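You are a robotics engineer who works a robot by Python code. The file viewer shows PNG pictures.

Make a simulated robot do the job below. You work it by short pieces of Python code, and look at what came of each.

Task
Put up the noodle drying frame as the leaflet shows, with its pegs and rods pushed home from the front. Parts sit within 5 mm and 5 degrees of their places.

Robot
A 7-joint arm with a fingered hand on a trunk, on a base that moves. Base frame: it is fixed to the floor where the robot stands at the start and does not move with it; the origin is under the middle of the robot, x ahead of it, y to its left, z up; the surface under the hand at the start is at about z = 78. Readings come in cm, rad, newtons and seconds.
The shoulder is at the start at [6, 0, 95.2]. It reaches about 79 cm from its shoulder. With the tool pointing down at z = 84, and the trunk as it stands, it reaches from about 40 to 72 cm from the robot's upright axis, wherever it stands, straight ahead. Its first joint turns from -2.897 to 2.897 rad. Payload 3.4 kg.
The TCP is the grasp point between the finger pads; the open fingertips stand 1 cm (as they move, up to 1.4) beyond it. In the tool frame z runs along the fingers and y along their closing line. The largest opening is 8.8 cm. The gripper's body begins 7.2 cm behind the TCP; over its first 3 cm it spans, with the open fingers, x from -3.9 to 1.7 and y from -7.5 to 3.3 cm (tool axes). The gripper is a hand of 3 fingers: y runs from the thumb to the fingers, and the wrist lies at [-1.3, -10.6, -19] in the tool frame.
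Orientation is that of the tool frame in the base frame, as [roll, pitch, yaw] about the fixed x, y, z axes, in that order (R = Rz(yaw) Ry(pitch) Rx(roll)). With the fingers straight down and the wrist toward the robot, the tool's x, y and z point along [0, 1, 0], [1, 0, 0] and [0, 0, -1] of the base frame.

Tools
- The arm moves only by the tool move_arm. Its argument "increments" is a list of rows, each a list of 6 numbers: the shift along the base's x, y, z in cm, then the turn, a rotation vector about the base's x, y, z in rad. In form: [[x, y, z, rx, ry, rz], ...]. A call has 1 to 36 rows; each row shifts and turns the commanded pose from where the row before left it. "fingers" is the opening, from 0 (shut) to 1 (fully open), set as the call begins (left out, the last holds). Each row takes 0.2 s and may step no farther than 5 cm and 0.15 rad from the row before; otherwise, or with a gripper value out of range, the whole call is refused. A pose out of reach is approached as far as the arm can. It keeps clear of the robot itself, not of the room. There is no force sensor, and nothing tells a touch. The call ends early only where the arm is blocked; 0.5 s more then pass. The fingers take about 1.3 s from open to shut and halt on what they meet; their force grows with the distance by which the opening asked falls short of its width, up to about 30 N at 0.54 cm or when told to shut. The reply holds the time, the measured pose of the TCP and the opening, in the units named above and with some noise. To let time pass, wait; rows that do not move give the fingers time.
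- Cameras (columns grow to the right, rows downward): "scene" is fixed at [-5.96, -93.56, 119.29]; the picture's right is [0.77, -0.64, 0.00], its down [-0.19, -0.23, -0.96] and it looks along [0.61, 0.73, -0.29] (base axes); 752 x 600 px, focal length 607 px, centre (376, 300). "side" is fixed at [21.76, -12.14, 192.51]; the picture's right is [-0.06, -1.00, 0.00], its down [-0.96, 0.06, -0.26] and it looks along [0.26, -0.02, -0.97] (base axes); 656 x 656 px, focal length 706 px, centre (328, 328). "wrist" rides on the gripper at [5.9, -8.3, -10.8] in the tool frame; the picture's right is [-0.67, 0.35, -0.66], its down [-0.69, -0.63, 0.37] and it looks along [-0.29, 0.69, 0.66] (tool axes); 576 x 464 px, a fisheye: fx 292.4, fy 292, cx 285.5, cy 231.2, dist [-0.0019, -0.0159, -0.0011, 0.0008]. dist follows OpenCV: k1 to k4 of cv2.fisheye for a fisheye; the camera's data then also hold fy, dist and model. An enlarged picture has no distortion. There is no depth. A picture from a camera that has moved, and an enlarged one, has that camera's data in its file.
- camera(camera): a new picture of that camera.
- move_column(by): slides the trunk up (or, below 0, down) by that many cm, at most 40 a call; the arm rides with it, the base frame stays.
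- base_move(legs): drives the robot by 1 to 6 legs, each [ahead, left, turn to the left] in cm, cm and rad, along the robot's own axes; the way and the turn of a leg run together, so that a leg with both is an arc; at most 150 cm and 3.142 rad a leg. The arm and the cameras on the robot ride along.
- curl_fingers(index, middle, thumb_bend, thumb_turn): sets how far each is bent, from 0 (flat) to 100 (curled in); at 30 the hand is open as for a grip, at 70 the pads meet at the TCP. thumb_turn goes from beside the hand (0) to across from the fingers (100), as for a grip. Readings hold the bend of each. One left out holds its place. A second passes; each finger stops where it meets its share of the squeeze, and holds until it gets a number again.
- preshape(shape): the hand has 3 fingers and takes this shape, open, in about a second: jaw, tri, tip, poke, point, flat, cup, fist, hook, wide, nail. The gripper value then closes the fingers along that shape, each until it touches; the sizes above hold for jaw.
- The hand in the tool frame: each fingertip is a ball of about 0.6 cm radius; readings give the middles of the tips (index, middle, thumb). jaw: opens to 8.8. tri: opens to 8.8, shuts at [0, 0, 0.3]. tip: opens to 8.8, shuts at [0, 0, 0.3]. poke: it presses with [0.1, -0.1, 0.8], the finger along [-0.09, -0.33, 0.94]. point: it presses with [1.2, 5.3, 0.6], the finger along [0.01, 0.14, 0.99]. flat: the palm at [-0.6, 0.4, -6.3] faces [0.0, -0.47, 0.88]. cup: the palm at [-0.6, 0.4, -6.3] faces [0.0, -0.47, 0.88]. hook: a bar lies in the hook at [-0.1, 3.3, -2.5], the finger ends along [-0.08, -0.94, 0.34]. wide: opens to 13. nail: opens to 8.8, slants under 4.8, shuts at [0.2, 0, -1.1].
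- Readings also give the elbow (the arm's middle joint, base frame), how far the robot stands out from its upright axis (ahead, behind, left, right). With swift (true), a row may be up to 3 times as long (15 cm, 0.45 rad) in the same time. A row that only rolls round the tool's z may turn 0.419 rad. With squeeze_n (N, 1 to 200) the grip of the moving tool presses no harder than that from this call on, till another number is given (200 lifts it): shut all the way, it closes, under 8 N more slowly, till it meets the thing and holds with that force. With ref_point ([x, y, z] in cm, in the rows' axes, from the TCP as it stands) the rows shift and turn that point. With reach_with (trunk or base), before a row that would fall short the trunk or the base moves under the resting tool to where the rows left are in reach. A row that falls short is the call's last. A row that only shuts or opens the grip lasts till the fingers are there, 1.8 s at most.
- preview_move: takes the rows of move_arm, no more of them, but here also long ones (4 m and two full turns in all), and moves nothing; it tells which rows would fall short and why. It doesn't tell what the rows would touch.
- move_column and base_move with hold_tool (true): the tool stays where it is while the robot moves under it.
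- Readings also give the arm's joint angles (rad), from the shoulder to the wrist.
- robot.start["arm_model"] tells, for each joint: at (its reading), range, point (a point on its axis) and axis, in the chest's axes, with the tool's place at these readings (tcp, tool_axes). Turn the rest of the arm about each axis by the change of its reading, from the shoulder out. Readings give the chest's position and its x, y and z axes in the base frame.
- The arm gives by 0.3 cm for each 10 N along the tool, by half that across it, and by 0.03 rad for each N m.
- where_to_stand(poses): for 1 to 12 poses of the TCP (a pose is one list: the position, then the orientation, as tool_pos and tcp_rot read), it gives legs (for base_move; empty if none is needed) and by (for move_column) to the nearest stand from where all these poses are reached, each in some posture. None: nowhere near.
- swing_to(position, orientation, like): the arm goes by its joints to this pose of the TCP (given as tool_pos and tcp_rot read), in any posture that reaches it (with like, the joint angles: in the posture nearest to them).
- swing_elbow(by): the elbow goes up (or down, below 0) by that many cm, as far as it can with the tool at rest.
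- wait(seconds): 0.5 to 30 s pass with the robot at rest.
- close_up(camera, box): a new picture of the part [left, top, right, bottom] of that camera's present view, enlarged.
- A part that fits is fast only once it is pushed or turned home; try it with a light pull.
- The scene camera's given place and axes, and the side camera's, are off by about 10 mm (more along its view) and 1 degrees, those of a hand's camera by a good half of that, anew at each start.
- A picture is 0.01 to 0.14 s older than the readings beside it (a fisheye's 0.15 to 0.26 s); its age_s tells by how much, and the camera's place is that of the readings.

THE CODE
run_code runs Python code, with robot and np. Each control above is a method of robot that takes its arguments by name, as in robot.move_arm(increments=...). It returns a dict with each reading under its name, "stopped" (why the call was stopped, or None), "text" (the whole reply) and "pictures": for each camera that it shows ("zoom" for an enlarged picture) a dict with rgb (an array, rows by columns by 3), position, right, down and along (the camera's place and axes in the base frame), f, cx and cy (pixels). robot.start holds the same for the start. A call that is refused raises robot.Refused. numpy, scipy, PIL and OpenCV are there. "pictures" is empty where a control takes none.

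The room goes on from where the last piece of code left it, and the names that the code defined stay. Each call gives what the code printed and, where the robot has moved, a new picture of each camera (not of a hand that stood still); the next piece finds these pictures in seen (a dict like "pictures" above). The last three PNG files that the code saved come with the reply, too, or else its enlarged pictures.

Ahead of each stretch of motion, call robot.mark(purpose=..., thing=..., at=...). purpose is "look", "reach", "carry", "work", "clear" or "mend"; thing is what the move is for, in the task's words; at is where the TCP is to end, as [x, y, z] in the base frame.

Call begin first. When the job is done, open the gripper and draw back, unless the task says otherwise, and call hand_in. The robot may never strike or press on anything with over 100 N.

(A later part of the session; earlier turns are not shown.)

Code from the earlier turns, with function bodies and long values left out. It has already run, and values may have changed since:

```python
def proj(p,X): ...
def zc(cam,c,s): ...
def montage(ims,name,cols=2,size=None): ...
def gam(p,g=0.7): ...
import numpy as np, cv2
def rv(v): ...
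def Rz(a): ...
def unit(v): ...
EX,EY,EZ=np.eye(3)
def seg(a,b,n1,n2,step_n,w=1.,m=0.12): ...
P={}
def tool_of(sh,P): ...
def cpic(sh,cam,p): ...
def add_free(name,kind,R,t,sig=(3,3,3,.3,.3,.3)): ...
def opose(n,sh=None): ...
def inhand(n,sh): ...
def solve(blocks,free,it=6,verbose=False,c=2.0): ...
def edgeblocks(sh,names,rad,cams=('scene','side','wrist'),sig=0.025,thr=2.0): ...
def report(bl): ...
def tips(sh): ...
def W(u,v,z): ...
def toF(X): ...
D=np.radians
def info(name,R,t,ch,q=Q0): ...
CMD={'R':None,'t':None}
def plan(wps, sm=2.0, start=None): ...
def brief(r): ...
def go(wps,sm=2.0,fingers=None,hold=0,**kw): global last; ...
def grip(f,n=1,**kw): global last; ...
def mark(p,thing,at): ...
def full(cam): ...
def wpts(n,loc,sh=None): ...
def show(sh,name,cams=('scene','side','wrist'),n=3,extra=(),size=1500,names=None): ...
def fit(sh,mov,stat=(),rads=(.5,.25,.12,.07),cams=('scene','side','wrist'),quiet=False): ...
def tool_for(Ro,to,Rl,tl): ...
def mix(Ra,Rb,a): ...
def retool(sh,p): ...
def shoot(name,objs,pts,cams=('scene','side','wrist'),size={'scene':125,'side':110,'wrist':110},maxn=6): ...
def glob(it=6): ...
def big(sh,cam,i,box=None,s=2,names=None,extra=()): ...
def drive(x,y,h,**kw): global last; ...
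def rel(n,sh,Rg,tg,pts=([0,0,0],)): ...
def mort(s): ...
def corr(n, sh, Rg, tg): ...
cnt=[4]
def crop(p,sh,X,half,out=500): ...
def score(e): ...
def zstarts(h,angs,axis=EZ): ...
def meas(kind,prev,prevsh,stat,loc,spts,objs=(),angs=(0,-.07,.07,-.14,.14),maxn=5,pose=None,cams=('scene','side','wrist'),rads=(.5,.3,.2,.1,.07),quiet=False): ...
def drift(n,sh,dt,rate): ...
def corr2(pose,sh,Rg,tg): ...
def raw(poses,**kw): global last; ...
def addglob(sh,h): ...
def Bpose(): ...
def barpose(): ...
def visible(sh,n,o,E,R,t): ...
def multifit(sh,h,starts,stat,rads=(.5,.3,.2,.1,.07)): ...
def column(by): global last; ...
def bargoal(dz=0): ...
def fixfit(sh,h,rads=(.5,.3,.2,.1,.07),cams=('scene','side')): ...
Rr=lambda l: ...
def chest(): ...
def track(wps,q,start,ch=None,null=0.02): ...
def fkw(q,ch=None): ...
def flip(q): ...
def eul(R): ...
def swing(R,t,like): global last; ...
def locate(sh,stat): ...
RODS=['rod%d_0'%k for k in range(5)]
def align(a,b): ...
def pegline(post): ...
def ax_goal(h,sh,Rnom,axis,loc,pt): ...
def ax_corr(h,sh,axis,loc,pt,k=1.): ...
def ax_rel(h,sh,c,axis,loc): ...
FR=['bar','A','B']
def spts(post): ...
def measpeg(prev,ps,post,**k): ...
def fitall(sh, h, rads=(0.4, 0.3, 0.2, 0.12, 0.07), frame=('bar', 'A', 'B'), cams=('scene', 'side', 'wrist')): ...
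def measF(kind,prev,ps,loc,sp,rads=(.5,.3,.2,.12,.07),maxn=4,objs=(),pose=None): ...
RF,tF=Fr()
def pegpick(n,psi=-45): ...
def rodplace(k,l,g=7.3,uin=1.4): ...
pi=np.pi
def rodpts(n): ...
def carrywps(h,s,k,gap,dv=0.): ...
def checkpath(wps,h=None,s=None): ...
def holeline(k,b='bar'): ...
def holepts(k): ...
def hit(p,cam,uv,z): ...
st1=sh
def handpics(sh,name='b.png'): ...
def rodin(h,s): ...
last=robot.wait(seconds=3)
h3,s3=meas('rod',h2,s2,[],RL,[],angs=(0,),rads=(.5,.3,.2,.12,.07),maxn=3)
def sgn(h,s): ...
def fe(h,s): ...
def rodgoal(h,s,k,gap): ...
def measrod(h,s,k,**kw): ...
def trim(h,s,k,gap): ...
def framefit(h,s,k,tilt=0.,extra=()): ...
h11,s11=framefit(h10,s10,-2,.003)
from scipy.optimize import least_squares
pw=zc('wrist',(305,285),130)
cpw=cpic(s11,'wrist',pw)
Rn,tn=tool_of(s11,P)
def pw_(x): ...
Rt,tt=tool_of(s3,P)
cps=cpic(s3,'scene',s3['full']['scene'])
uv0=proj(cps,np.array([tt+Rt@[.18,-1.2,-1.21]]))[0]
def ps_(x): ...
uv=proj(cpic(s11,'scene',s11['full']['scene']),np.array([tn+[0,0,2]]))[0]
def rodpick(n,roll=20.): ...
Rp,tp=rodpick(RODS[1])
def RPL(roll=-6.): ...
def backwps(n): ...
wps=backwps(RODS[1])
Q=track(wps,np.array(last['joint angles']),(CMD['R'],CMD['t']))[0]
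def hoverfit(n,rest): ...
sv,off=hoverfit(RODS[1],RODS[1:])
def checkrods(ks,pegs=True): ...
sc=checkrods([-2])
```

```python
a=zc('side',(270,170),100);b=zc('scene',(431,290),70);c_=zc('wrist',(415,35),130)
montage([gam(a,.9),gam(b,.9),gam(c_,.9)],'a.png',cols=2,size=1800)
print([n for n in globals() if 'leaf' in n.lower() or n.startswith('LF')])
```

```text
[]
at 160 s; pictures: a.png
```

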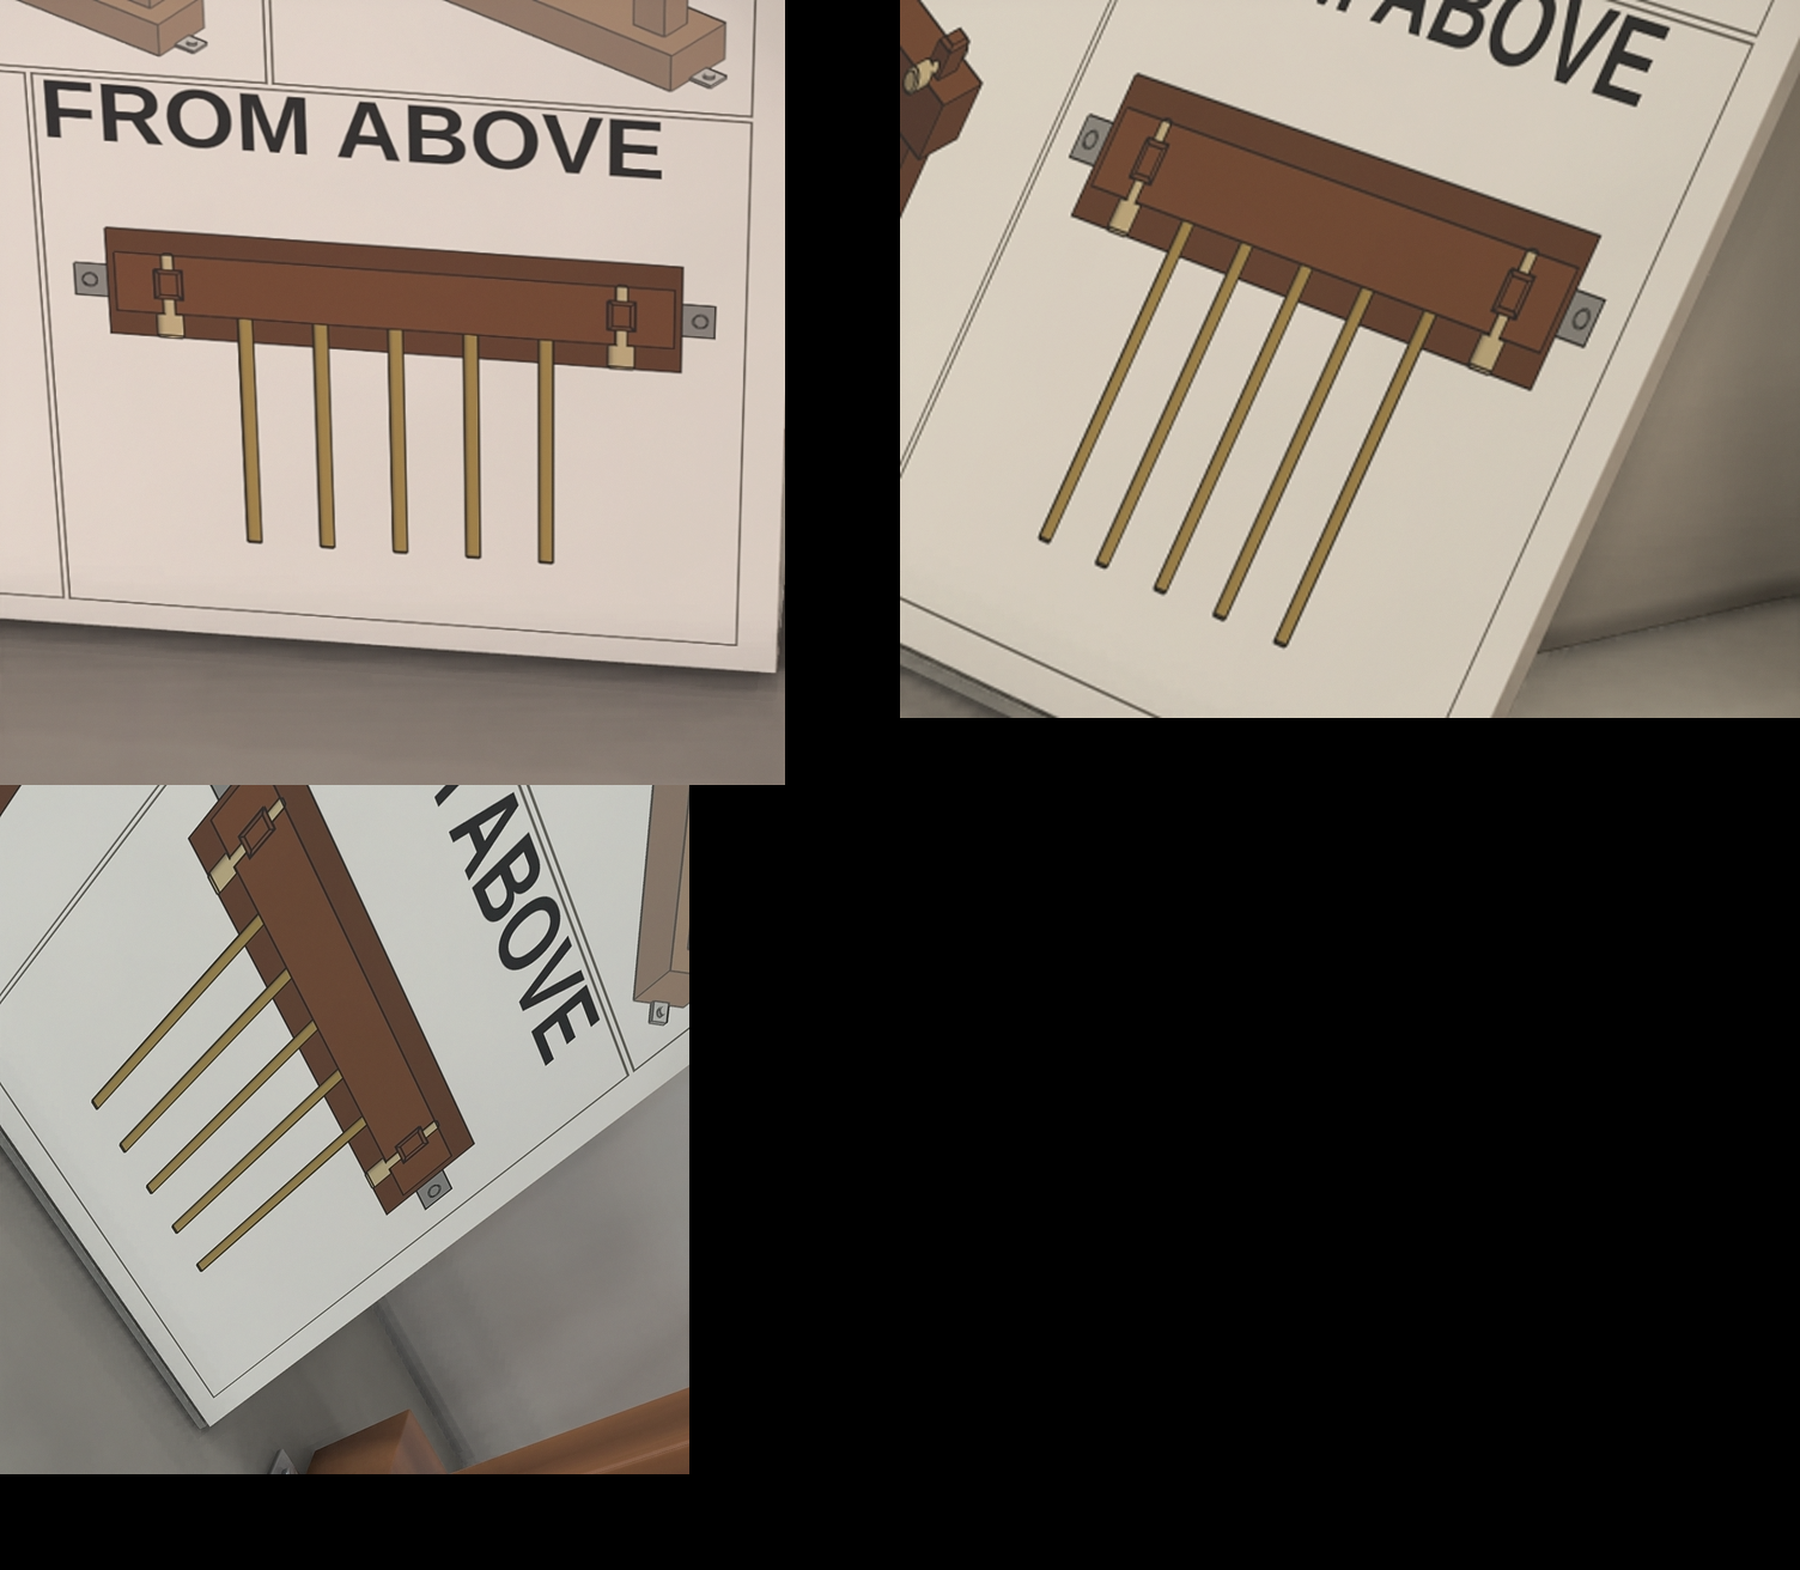

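```python
import cv2
from PIL import Image
ca,cb=cpic(sc,'side',a),cpic(sc,'scene',b)
A_=np.array([(105,227),(683,267),(682,372),(111,332),(255,543),(400,553),(546,563),(737,645),(752,123)])*a['rgb'].shape[1]/785
B_=(np.array([(1136,74),(1600,236),(1531,389),(1072,215),(1044,542),(1160,593),(1280,646)])-[900,0])*b['rgb'].shape[1]/900
X=[]
for u1,u2 in zip(A_,B_):
    r=least_squares(lambda x:np.r_[proj(ca,x[None])[0]-u1,proj(cb,x[None])[0]-u2],W(0,33,85));X.append(r.x);print(toF(r.x).round(2),r.fun.round(1))
X=np.array(X);c0=X.mean(0);n_=np.linalg.svd(X-c0)[2][2]
ex=unit(X[1]+X[2]-X[0]-X[3]);ex=unit(ex-n_*(ex@n_));ey=np.cross(n_,ex);ey*=np.sign(ey@(X[5]-X[0]))
def rect(p,cp,S=100):
    gx,gy=np.meshgrid(np.arange(-8,8,1/S),np.arange(-5,7,1/S));Pw=c0+gx.reshape(-1,1)*ex+gy.reshape(-1,1)*ey
    uv=proj(cp,Pw).astype(np.float32).reshape(gx.shape+(2,));return cv2.remap(p['rgb'],uv[...,0],uv[...,1],cv2.INTER_CUBIC)
Ra,Rb_=rect(a,ca),rect(b,cb)
Image.fromarray(np.vstack([Ra,Rb_])).resize((1200,1800)).save('a.png')
from scipy.signal import find_peaks
def dark(pr):
    pk,_=find_peaks(-pr,prominence=6);return [round(float(k+.5*(pr[k-1]-pr[k+1])/(pr[k-1]-2*pr[k]+pr[k+1]+1e-9)),1) for k in pk]
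for I in(Ra,Rb_):
    g=cv2.GaussianBlur(I.astype(np.float32).mean(2),(0,0),1.)
    row=g[700:720].mean(0);print('row through rods',dark(row))
    xs=dark(row);
    for x in(800,): 
        print('col',x,dark(g[:,x-6:x+6].mean(1)))
    print('col between',dark(g[:,860:880].mean(1)))
    print('row bar',dark(g[385:395].mean(0)))
```

```text
[ 2.16 39.95 87.32] [ 0. -0. -0.  0.]
[ 2.07 27.66 87.33] [-0.  0.  0. -0.]
[ 0.78 27.65 85.11] [-0.1  0.1  0.1 -0. ]
[ 0.88 39.98 85.09] [ 0.1 -0.1 -0.1  0. ]
[-1.72 37.07 80.63] [ 0.2 -0.3 -0.2  0.1]
[-1.73 33.84 80.62] [ 0.3 -0.5 -0.4  0.1]
[-1.76 30.6  80.63] [ 0.1 -0.2 -0.1  0. ]
row through rods [36.1, 50.4, 424.4, 459.7, 488.7, 580.0, 621.3, 650.8, 783.1, 813.2, 945.4, 975.0, 1107.7, 1136.7, 1549.6]
col 800 [97.4, 152.3, 294.0, 849.9, 864.9, 1031.9, 1051.5, 1105.0, 1124.5]
col between [97.1, 151.9, 295.8, 350.6, 1033.3, 1051.1, 1124.5]
row bar [36.7, 50.7, 190.4, 459.7, 489.2, 621.9, 651.4, 683.3, 783.5, 813.1, 945.4, 975.2, 1094.7, 1107.8, 1136.9, 1550.0]
row through rods [33.7, 48.1, 440.8, 458.1, 486.5, 537.7, 620.3, 649.0, 765.8, 782.5, 811.0, 915.4, 944.5, 973.2, 1062.0, 1107.1, 1135.5, 1459.6, 1549.2]
col 800 [96.4, 152.2, 294.4, 863.9, 1049.5]
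col between [96.3, 152.3, 295.4, 351.5, 1049.5]
row bar [35.2, 49.6, 259.7, 459.3, 487.7, 548.7, 621.6, 650.3, 677.8, 783.8, 812.5, 928.2, 945.9, 974.5, 1090.4, 1108.3, 1136.7, 1550.4]
at 160 s; pictures: a.png
```

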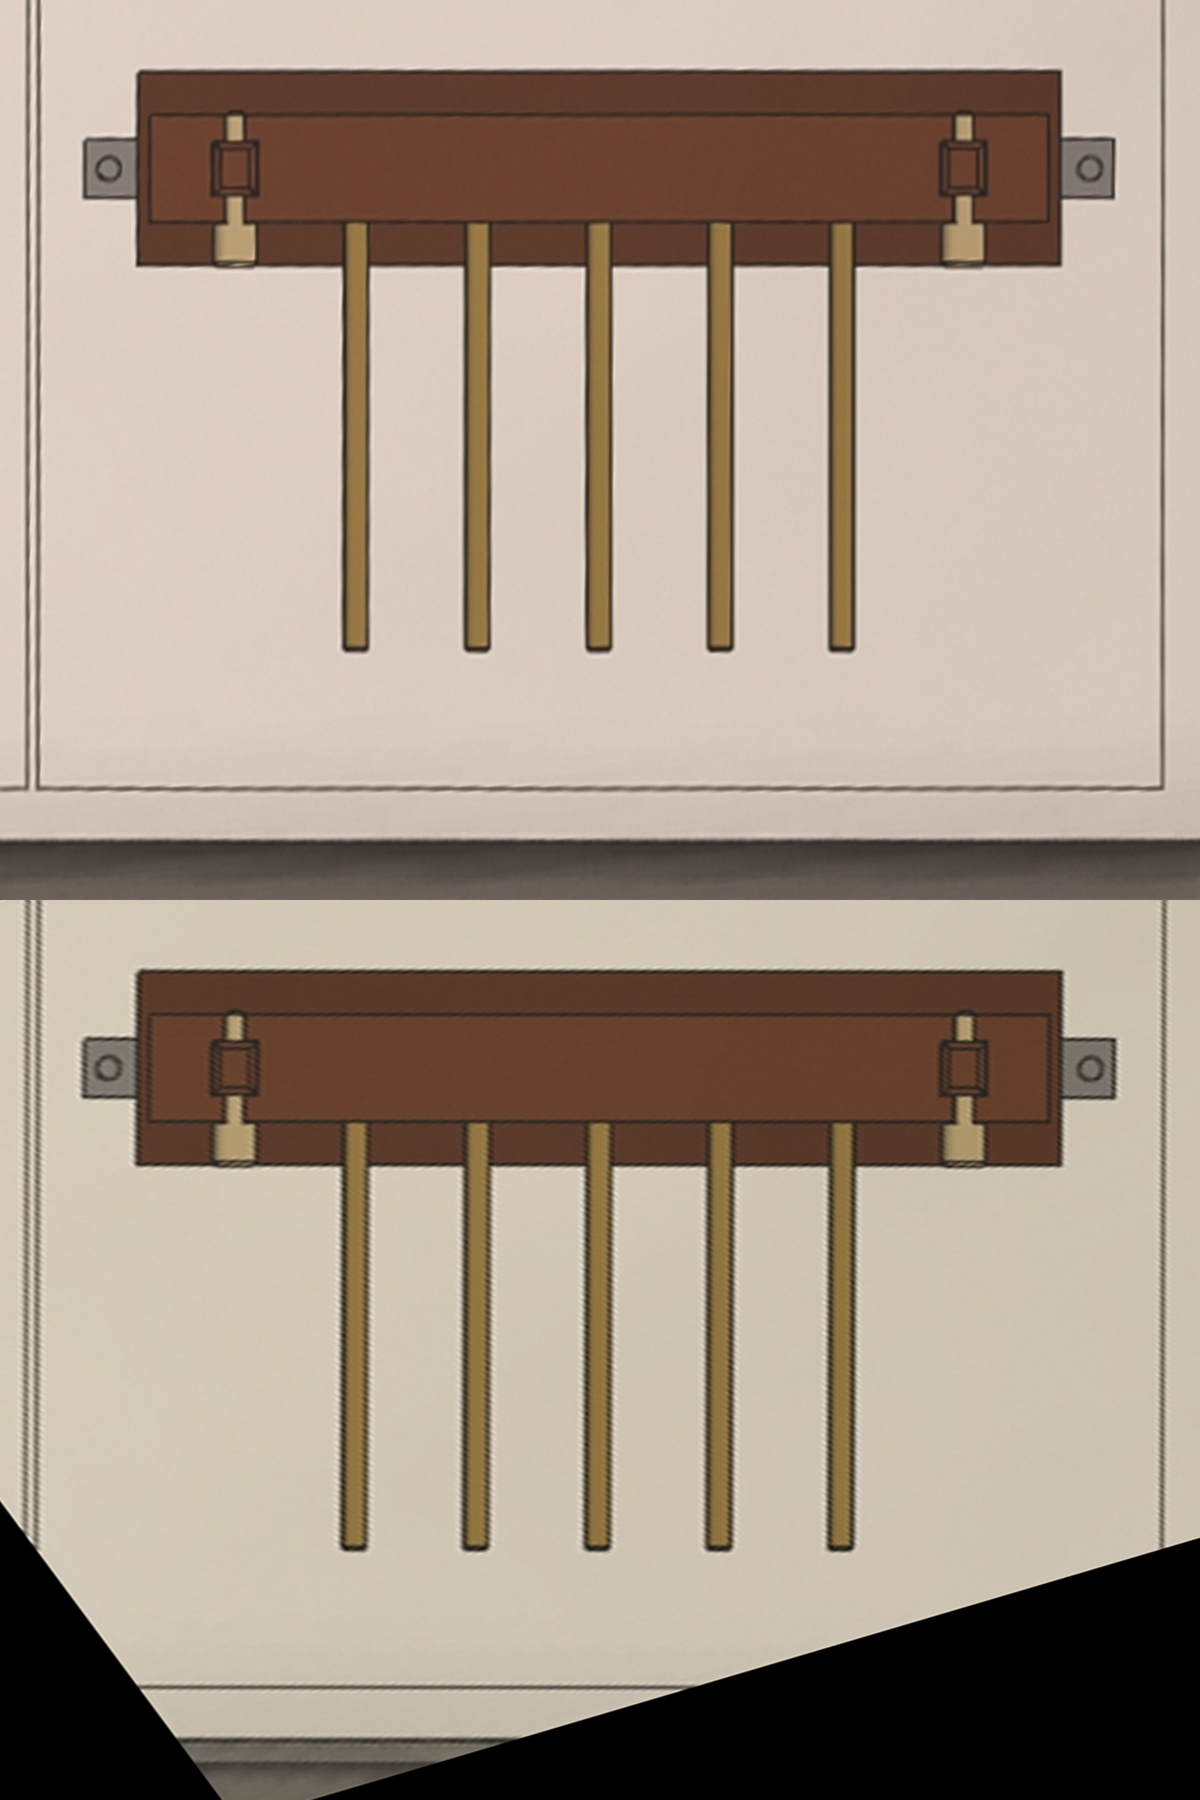

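```python
HOME=3.4
def takerod(n,off,rest):
    Rp,tp=rodpick(n)
    go([(Rp,tp+off-.9*Rp[:,2],1.3,.1),(Rp,tp+off,.6,.1)],sm=1.,hold=1)
    grip(0,n=2,squeeze_n=5)
    h,s=meas('rod',n,None,rest,[[0,0,-10.5],[0,0,-4],[0,0,10.5]],[],angs=(0,),rads=(.3,.2,.12,.07),maxn=3);rodin(h,s)
    R,t=opose(h,s);R0,t0=opose(n);print('moved',[(RF.T@(t-t0+z*(R[:,2]-R0[:,2]))).round(2) for z in(-10.5,0,10.5)])
    return h,s
h,s=takerod(RODS[1],off,RODS[2:])
show(s,'a.png',n=1,extra=tips(s));handpics(s)
```

```text
t 160.9 stopped None | tcpF [-28.48  29.99  79.49] err [-0.1  -0.02  0.21] [-0.002 -0.002 -0.002] grip 2.05 | q [-0.049, 0.845, 0.831, 2.028, 1.74, -0.791, -1.255] chest [11.15, -28.04, 107.25]
t 162.8 stopped None | tcpF [-28.43  30.03  79.46] err [-0.05  0.02  0.18] [-0.002 -0.002 -0.001] grip 0.41 | q [-0.051, 0.846, 0.829, 2.026, 1.74, -0.791, -1.257] chest [11.15, -28.04, 107.25]
tips [[0.26, 0.65, -1.01], [-0.69, -0.28, -4.61], [0.22, -1.18, -1.15]] bend [75.0, 98.0, 50.0, 100.0]
('61', 'scene', 'rodh61') 54 med|r| mm 0.09 in 0.94
('61', 'side', 'rodh61') 35 med|r| mm 0.21 in 0.89
('61', 'wrist', 'rodh61') 33 med|r| mm 0.03 in 1.00
('61', 'wrist', 'rod2_0') 22 med|r| mm 0.08 in 0.91
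score 107 T [-0.077  0.108 -0.112  0.     0.    -0.   ]
t 162.8 rod at grip [ 0.2   -0.227 -1.157] axis [ 0.999 -0.049 -0.005] front end [10.683 -0.739 -1.215] tips [[0.26, 0.65, -1.01], [-0.69, -0.28, -4.61], [0.22, -1.18, -1.15]] 0.41
moved [array([-0.1 ,  0.04,  0.1 ]), array([0.01, 0.04, 0.03]), array([ 0.13,  0.04, -0.03])]
at 163 s; pictures: scene, wrist, side, a.png, b.png
```

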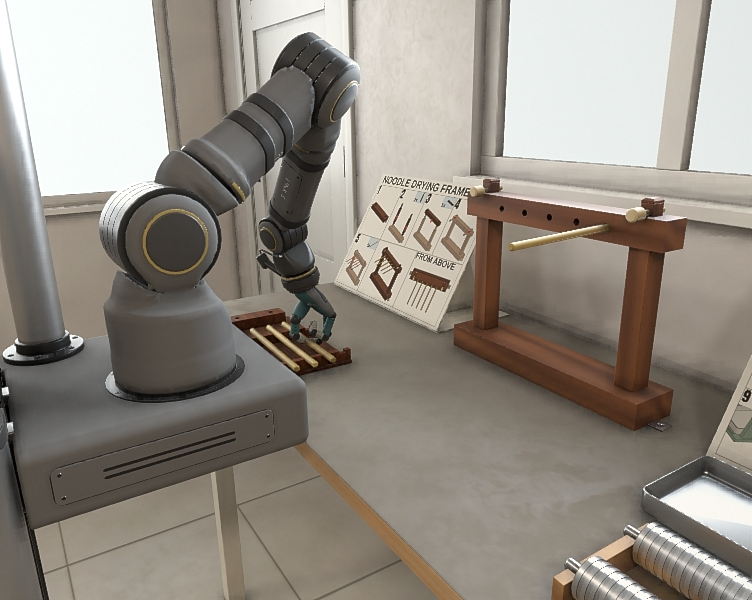

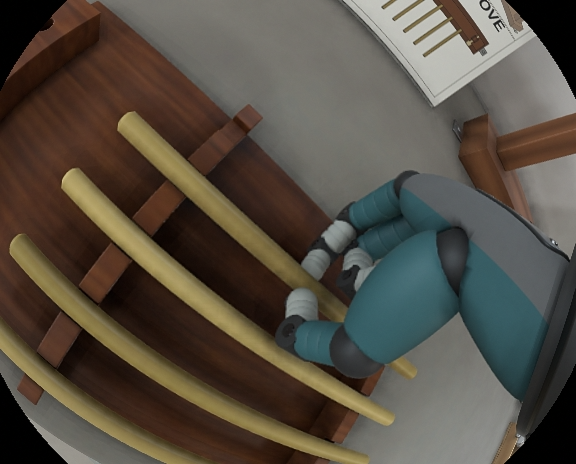

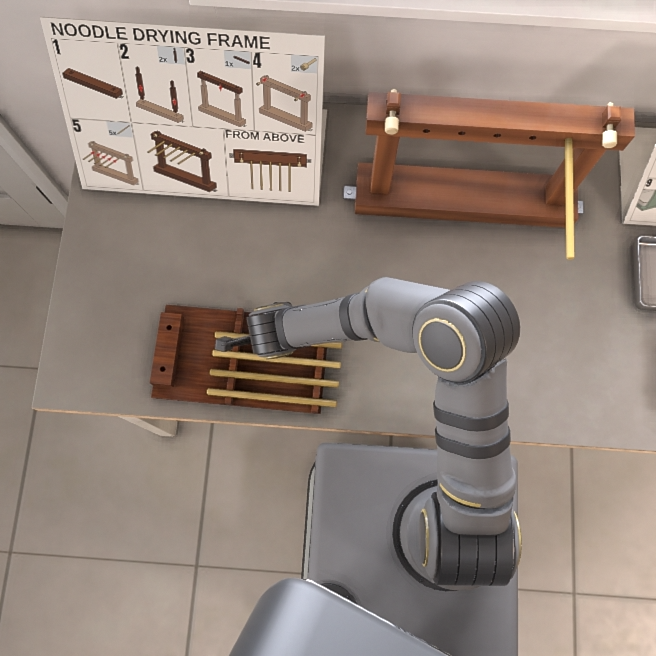

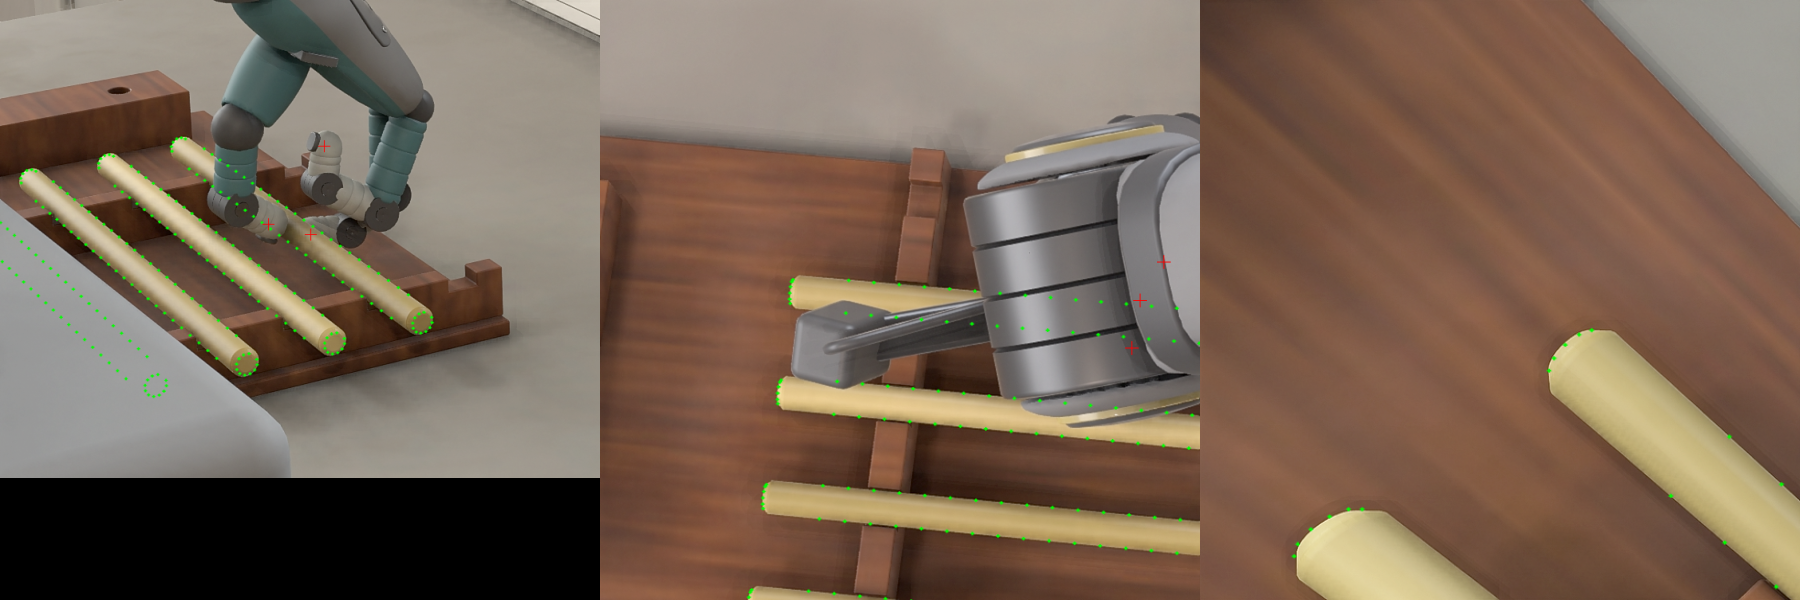

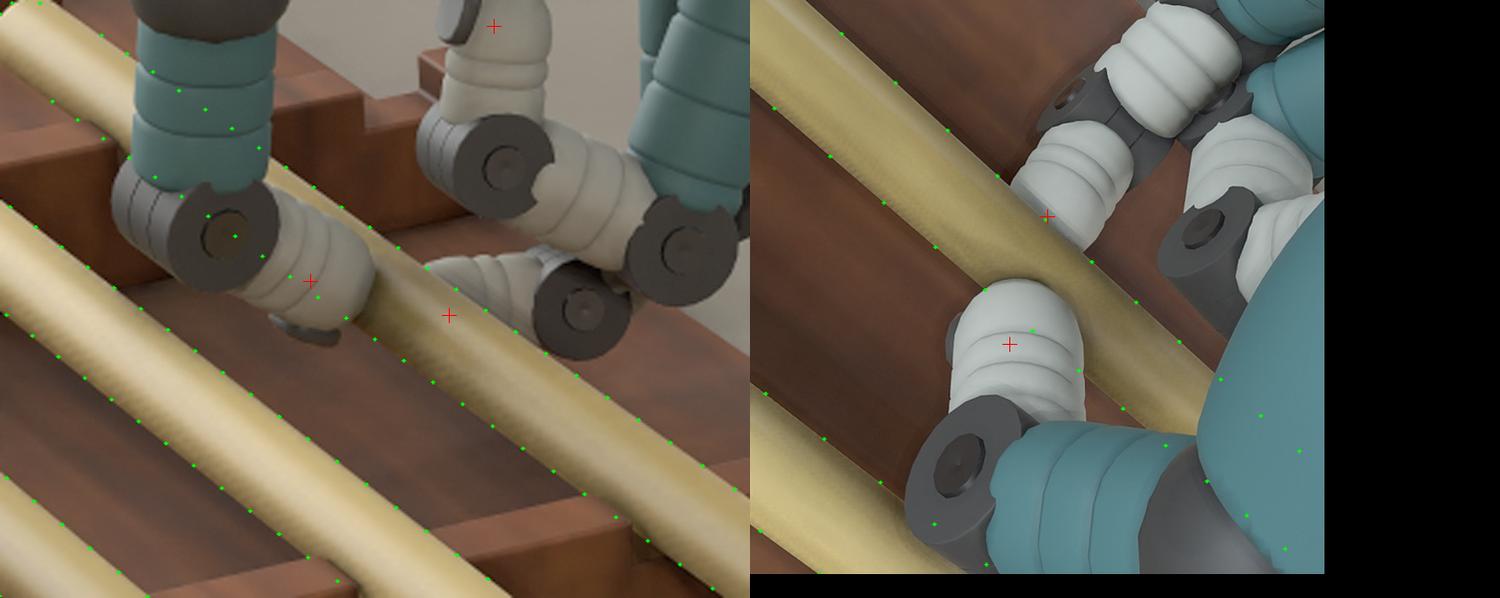

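```python
R0,t0=CMD['R'],CMD['t']
mark('carry','second rod',W(-9.3,-5,103))
raw([(R0,t0+[0,0,.8]),(R0,t0+[0,0,1.6]),(R0,t0+[0,0,2.2]),(R0,t0+[0,0,2.2])])
hb,sb=meas('rod',h,s,RODS[2:],[[0,0,-10.5],[0,0,-4],[0,0,10.5]],[],angs=(0,),rads=(.5,.3,.2,.12,.07),maxn=3);rodin(hb,sb)
show(sb,'a.png',n=1,extra=tips(sb));handpics(sb)
```

```text
t 164.0 stopped None | tcpF [-28.33  29.78  81.77] err [ 0.02 -0.24  0.29] [-0.002 -0.002 -0.001] grip 0.4 | q [-0.009, 0.787, 0.885, 2.042, 1.813, -0.812, -1.314] chest [11.15, -28.04, 107.25]
('62', 'scene', 'rodh62') 53 med|r| mm 0.08 in 0.96
('62', 'side', 'rodh62') 27 med|r| mm 0.17 in 0.89
('62', 'wrist', 'rodh62') 32 med|r| mm 0.02 in 1.00
('62', 'wrist', 'rod2_0') 8 med|r| mm 0.26 in 0.88
('62', 'wrist', 'rod3_0') 4 med|r| mm 0.20 in 0.75
score 100 T [-0.06  -0.042 -0.208  0.001 -0.001 -0.002]
in-hand change [-0.05  -0.031 -0.006] [ 0.011 -0.007 -0.014]
t 164.0 rod at grip [ 0.2   -0.261 -1.164] axis [ 0.998 -0.063  0.   ] front end [10.625 -0.915 -1.159] tips [[0.26, 0.65, -1.01], [-0.64, -0.27, -4.68], [0.22, -1.18, -1.15]] 0.4
at 164 s; pictures: scene, wrist, side, a.png, b.png
```

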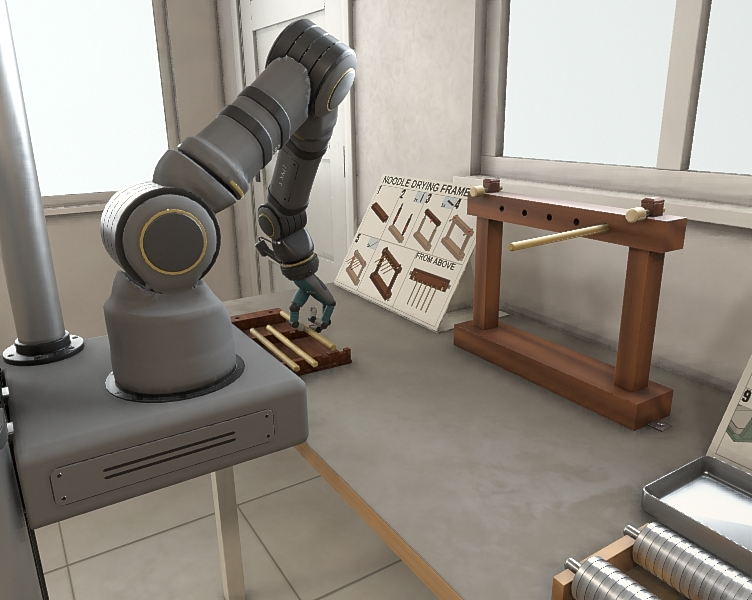

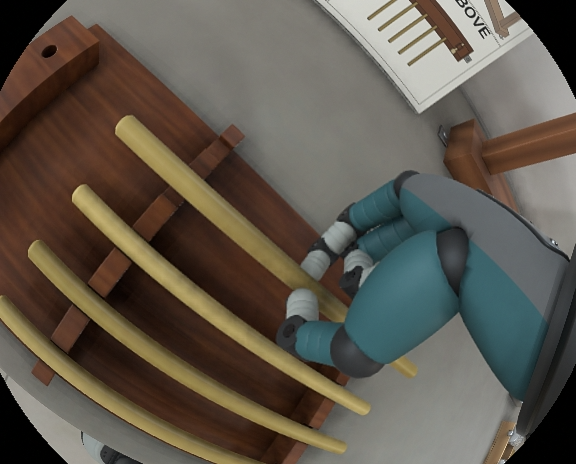

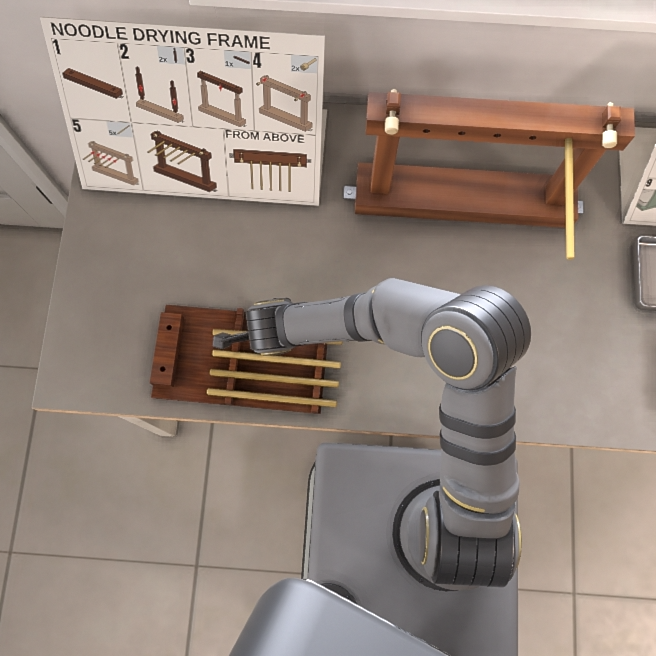

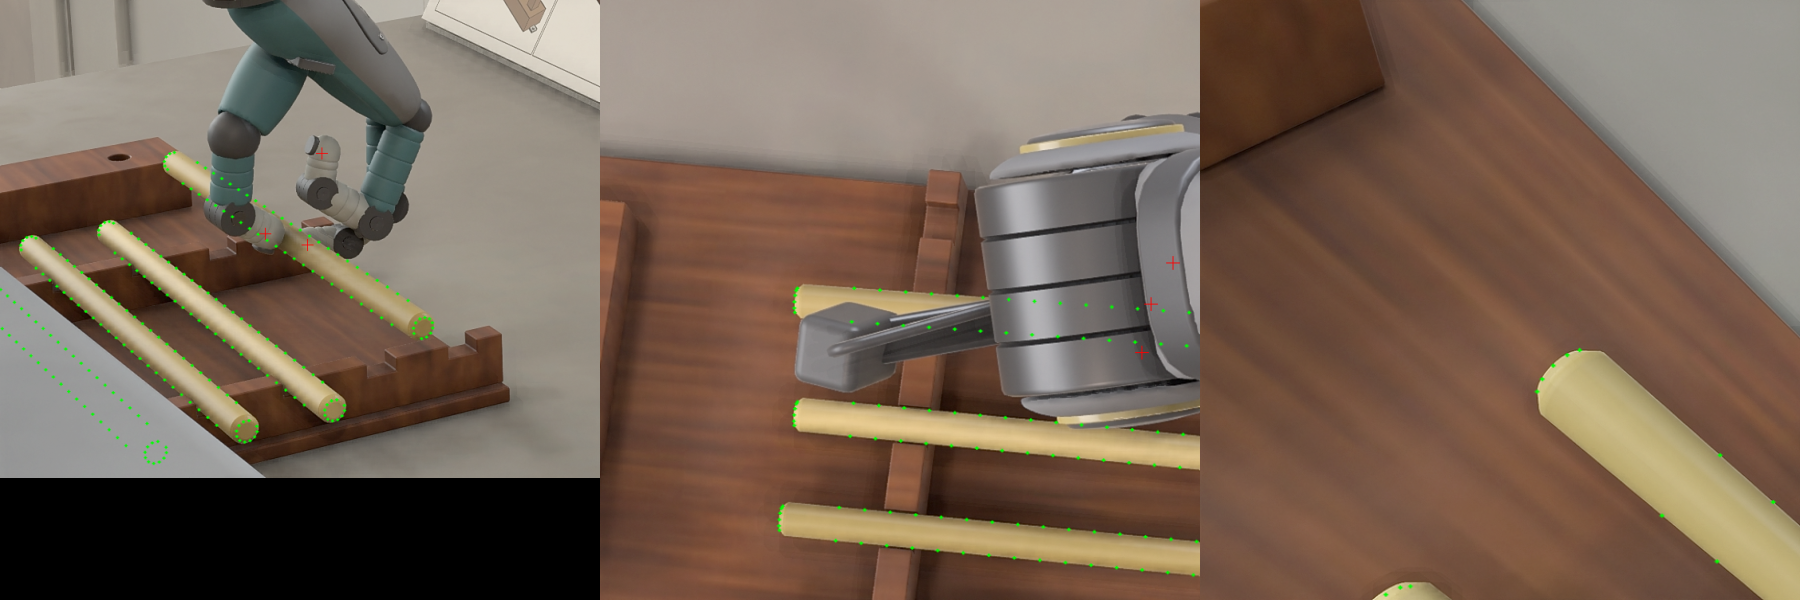

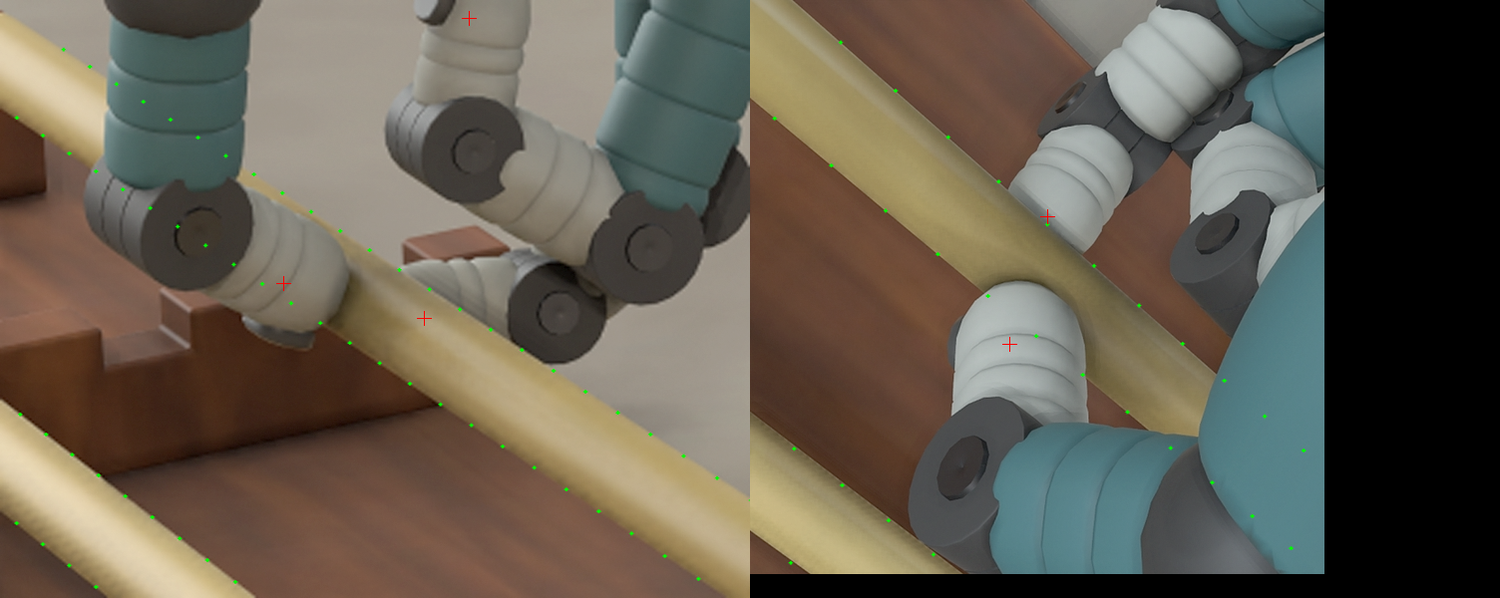

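```python
def rodgoal(h,s,k,gap):
    c,ax=holeline(k);return ax_goal(h,s,RPL(),sgn(h,s)*ax,fe(h,s),c-gap*ax)
def carrywps(h,s,k,gap=1.,lift=2.):
    c,ax=holeline(k);Rg,tg=rodgoal(h,s,k,gap);R0,t0=CMD['R'],CMD['t'];f0=toF(t0);fg=toF(tg)
    vm=max(fg[1]+9,.5*(f0[1]+fg[1])+3)
    return [(R0,t0+[0,0,lift],1.6,.1),(mix(R0,Rg,.62),W(.5*(f0[0]+fg[0])-1.5,vm,95),3.6,.11),(Rg,tg-2.5*ax+1.5*RF[:,1]-[0,0,.5],3.6,.11),(Rg,tg,1.3,.1)]
def clear(wps,h,s,ks):
    Rl,tl=inhand(h,s);m=99;mu=-99
    for R,t in plan(wps,2,(CMD['R'],CMD['t'])):
        p=np.array([toF(t+R@(tl+z*Rl[:,2])) for z in np.linspace(-10.5,10.5,22)]);mu=max(mu,p[:,0].max())
        for k in ks:
            d=np.c_[p[:,0]-p[:,0].clip(-19.9,0),p[:,1]-5*k,p[:,2]-103.8];m=min(m,np.linalg.norm(d,axis=1).min())
    print('least axis distance to set rods',round(m,2),'foremost u',round(mu,2));return m>3.5 and mu<-2.9
wps=carrywps(hb,sb,-1);assert checkpath(wps) and clear(wps,hb,sb,[-2])
go(wps,hold=2);assert last['grip_width']>.2
h,s=measrod(hb,sb,-1)
show(s,'a.png',n=1,extra=tips(s))
```

```text
ik err 0.0 dq 0.07 marg 0.49 22 [ 0.5   0.47  0.74  1.62  2.11 -1.52 -1.04]
d [36. 36. 36. 35. 35. 35. 35. 35. 35. 35. 36. 36. 37. 37. 38. 38. 40. 41. 42. 43. 44. 45.]
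least axis distance to set rods 4.88 foremost u -3.15
t 168.9 stopped None | tcpF [-13.86  -5.47 103.02] err [-0.05  0.01  0.19] [-0.002  0.002 -0.002] grip 0.38 | q [0.412, 0.44, 0.62, 1.609, 2.164, -1.492, -1.065] chest [11.15, -28.09, 107.25]
Traceback (most recent call last):
  File "code104", line 16, in <module>
    h,s=measrod(hb,sb,-1)
        ~~~~~~~^^^^^^^^^^
  File "code88", line 7, in measrod
    h2,s2=measF('rod',h,s,[[0,0,10.5*g],[0,0,4*g],[0,0,-10.5*g]],holepts(k),**kw);rodin(h2,s2)
          ~~~~~^^^^^^^^^^^^^^^^^^^^^^^^^^^^^^^^^^^^^^^^^^^^^^^^^^^^^^^^^^^^^^^^^^
  File "code61", line 8, in measF
    sh=shoot(nm,FR+['base',h]+list(objs),pf,maxn=maxn);e=fitall(sh,h,rads);print('score',score(e),'T',P['T'+nm])
                                                         ~~~~~~^^^^^^^^^^^
  File "code60", line 12, in fitall
    e=edgeblocks(sh,nm+hh,rad,cams=cams);solve(e,nm+hh+[n],c=rad/.04,it=4)
TypeError: rect() takes from 2 to 3 positional arguments but 4 were given
at 169 s; pictures: scene, wrist, side, 1059_zoom.png, 1060_zoom.png, 1061_zoom.png
```

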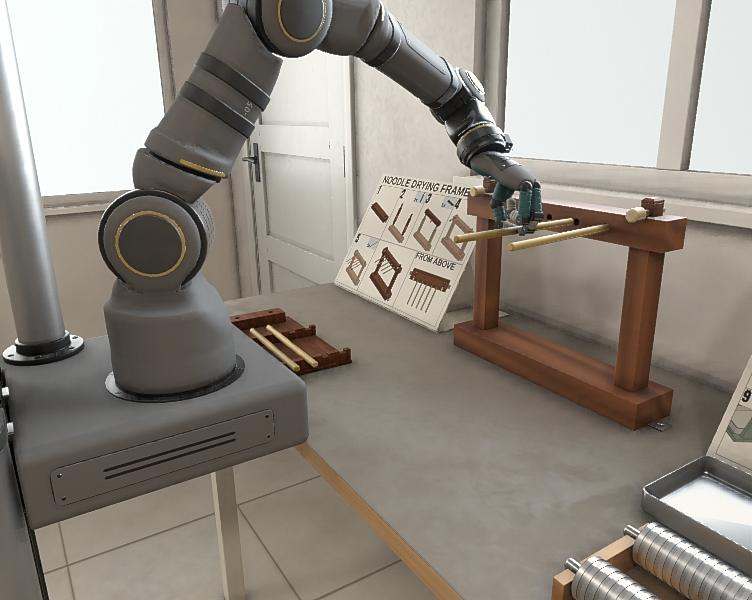

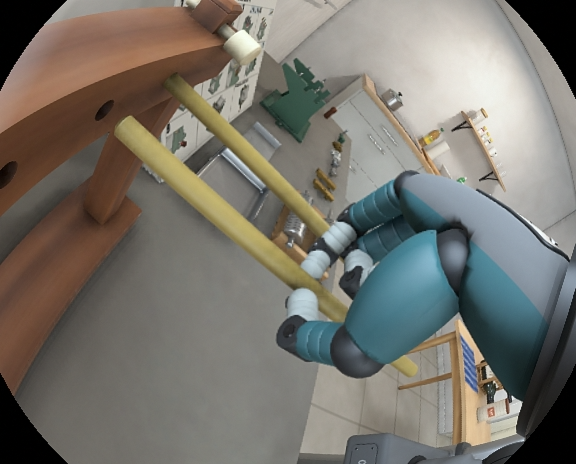

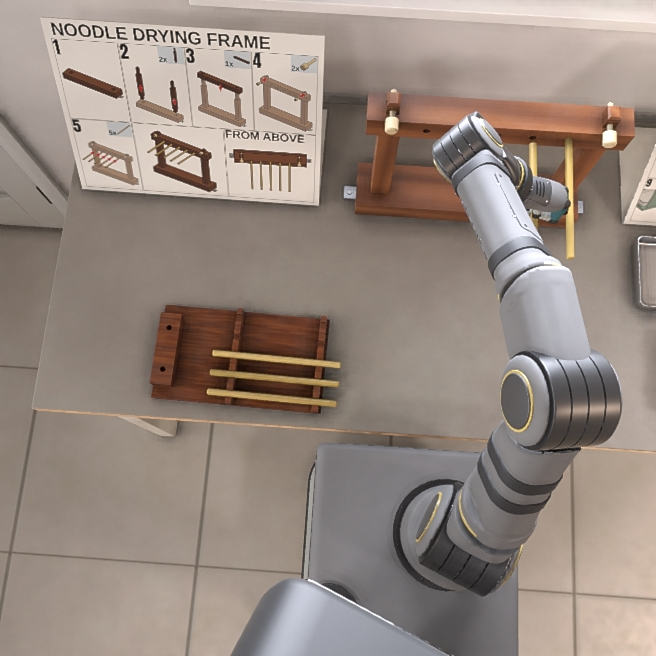

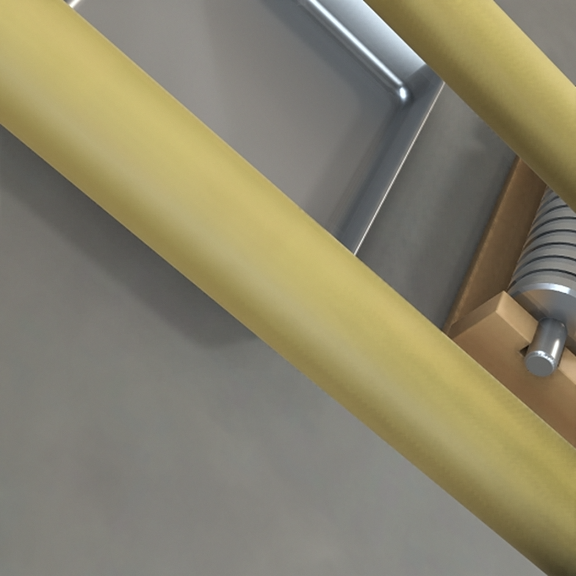

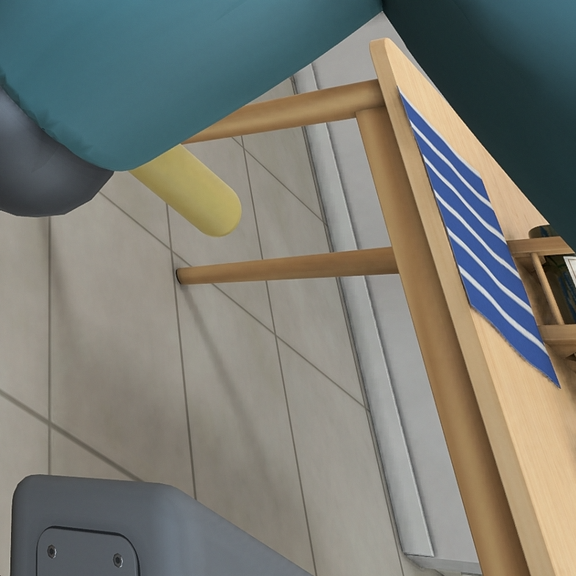

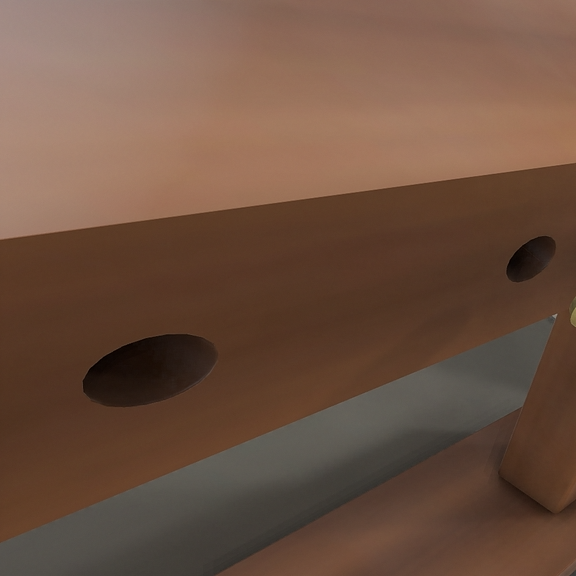

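```python
import types,linecache,dis,gc
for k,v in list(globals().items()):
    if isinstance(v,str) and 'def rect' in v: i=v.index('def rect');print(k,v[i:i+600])
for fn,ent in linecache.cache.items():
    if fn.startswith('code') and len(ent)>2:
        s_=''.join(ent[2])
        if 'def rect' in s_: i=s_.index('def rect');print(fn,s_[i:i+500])
def names(co):
    o=set(co.co_names)
    for c_ in co.co_consts:
        if isinstance(c_,types.CodeType): o|=names(c_)
    return o
us=[k for k,v in list(globals().items()) if isinstance(v,types.FunctionType) and 'rect' in names(v.__code__)];print(us)
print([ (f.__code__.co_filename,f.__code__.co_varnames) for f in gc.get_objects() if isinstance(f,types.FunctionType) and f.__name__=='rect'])
```

```text
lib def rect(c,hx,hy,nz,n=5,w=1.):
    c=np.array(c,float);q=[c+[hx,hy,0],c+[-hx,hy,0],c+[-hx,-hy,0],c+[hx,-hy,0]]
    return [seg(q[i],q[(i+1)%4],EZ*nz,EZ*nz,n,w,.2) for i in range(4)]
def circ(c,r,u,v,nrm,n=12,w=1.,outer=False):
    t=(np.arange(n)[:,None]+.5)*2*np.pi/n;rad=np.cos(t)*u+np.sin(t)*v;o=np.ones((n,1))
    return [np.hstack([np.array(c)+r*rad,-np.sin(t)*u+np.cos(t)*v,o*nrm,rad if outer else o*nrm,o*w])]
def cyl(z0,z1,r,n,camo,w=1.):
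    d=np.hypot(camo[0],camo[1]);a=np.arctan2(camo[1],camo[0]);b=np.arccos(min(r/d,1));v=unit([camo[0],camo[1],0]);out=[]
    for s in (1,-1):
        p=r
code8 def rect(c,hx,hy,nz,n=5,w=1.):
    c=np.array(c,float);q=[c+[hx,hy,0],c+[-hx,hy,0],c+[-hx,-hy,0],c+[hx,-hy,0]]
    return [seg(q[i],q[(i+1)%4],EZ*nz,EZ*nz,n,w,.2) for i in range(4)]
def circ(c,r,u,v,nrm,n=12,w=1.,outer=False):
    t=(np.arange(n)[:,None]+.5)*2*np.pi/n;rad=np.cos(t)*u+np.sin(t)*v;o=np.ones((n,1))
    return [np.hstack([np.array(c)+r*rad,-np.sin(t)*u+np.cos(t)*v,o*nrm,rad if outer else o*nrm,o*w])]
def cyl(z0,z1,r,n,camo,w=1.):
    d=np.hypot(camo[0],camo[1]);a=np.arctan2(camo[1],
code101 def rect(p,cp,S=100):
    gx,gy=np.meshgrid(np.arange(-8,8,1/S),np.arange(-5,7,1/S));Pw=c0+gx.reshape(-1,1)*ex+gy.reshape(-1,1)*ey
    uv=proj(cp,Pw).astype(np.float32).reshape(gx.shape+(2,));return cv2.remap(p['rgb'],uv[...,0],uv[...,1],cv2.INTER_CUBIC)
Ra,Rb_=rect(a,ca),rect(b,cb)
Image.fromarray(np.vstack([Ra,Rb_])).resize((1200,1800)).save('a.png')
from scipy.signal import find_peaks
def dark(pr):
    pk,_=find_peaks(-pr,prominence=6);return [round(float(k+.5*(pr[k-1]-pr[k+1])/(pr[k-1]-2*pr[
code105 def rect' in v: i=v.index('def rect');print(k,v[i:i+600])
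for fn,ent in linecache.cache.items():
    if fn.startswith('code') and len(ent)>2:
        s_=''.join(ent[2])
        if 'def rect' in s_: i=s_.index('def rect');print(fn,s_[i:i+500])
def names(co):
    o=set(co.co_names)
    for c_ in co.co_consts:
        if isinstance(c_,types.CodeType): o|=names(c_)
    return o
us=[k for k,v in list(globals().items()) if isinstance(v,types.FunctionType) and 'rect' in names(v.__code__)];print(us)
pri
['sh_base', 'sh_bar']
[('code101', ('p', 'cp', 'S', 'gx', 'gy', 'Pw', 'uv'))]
at 169 s; pictures: none, as the robot has not moved
```

```python
def rect(c,hx,hy,nz,n=5,w=1.):
    c=np.array(c,float);q=[c+[hx,hy,0],c+[-hx,hy,0],c+[-hx,-hy,0],c+[hx,-hy,0]]
    return [seg(q[i],q[(i+1)%4],EZ*nz,EZ*nz,n,w,.2) for i in range(4)]
import re
defs={}
for fn,ent in linecache.cache.items():
    if fn.startswith('code') and len(ent)>2:
        for m in re.findall(r'^def (\w+)',''.join(ent[2]),re.M): defs.setdefault(m,[]).append(int(fn[4:]))
print({k:v for k,v in defs.items() if len(v)>1 and max(v)>64})
print([k for k in defs if not isinstance(globals().get(k),types.FunctionType)])
h,s=measrod(hb,sb,-1)
show(s,'a.png',n=1,extra=tips(s))
```

```text
{'rect': [8, 101, 106], 'pegpick': [49, 67], 'rodpick': [74, 77, 98], 'rodin': [78, 87], 'holeline': [79, 80], 'carrywps': [79, 104], 'measrod': [80, 88], 'rodgoal': [88, 104], 'ps_': [97, 97]}
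[]
bar shift L [ 0.1   0.01 -0.  ] R [ 0.02  0.01 -0.  ] rot [ 0.     0.001 -0.003]
rodh64 in bar frame: origin [-13.785  -5.04    2.175] axis [-1.    -0.007  0.003]
score 334 T [ 0.166 -0.14  -0.048  0.     0.001  0.   ]
in hand [ 0.116 -0.216 -1.111] [-0.998  0.068  0.   ]
t 168.9 rod at grip [ 0.2   -0.221 -1.111] axis [ 0.998 -0.068 -0.   ] front end [10.591 -0.933 -1.115] tips [[0.26, 0.65, -1.01], [-0.64, -0.27, -4.68], [0.22, -1.18, -1.15]] 0.38
FRONT END rel hole (u,v,z) [-1.087  0.031  0.111] axis err (v,z) [ 0.007 -0.003]
at 169 s; pictures: a.png
```

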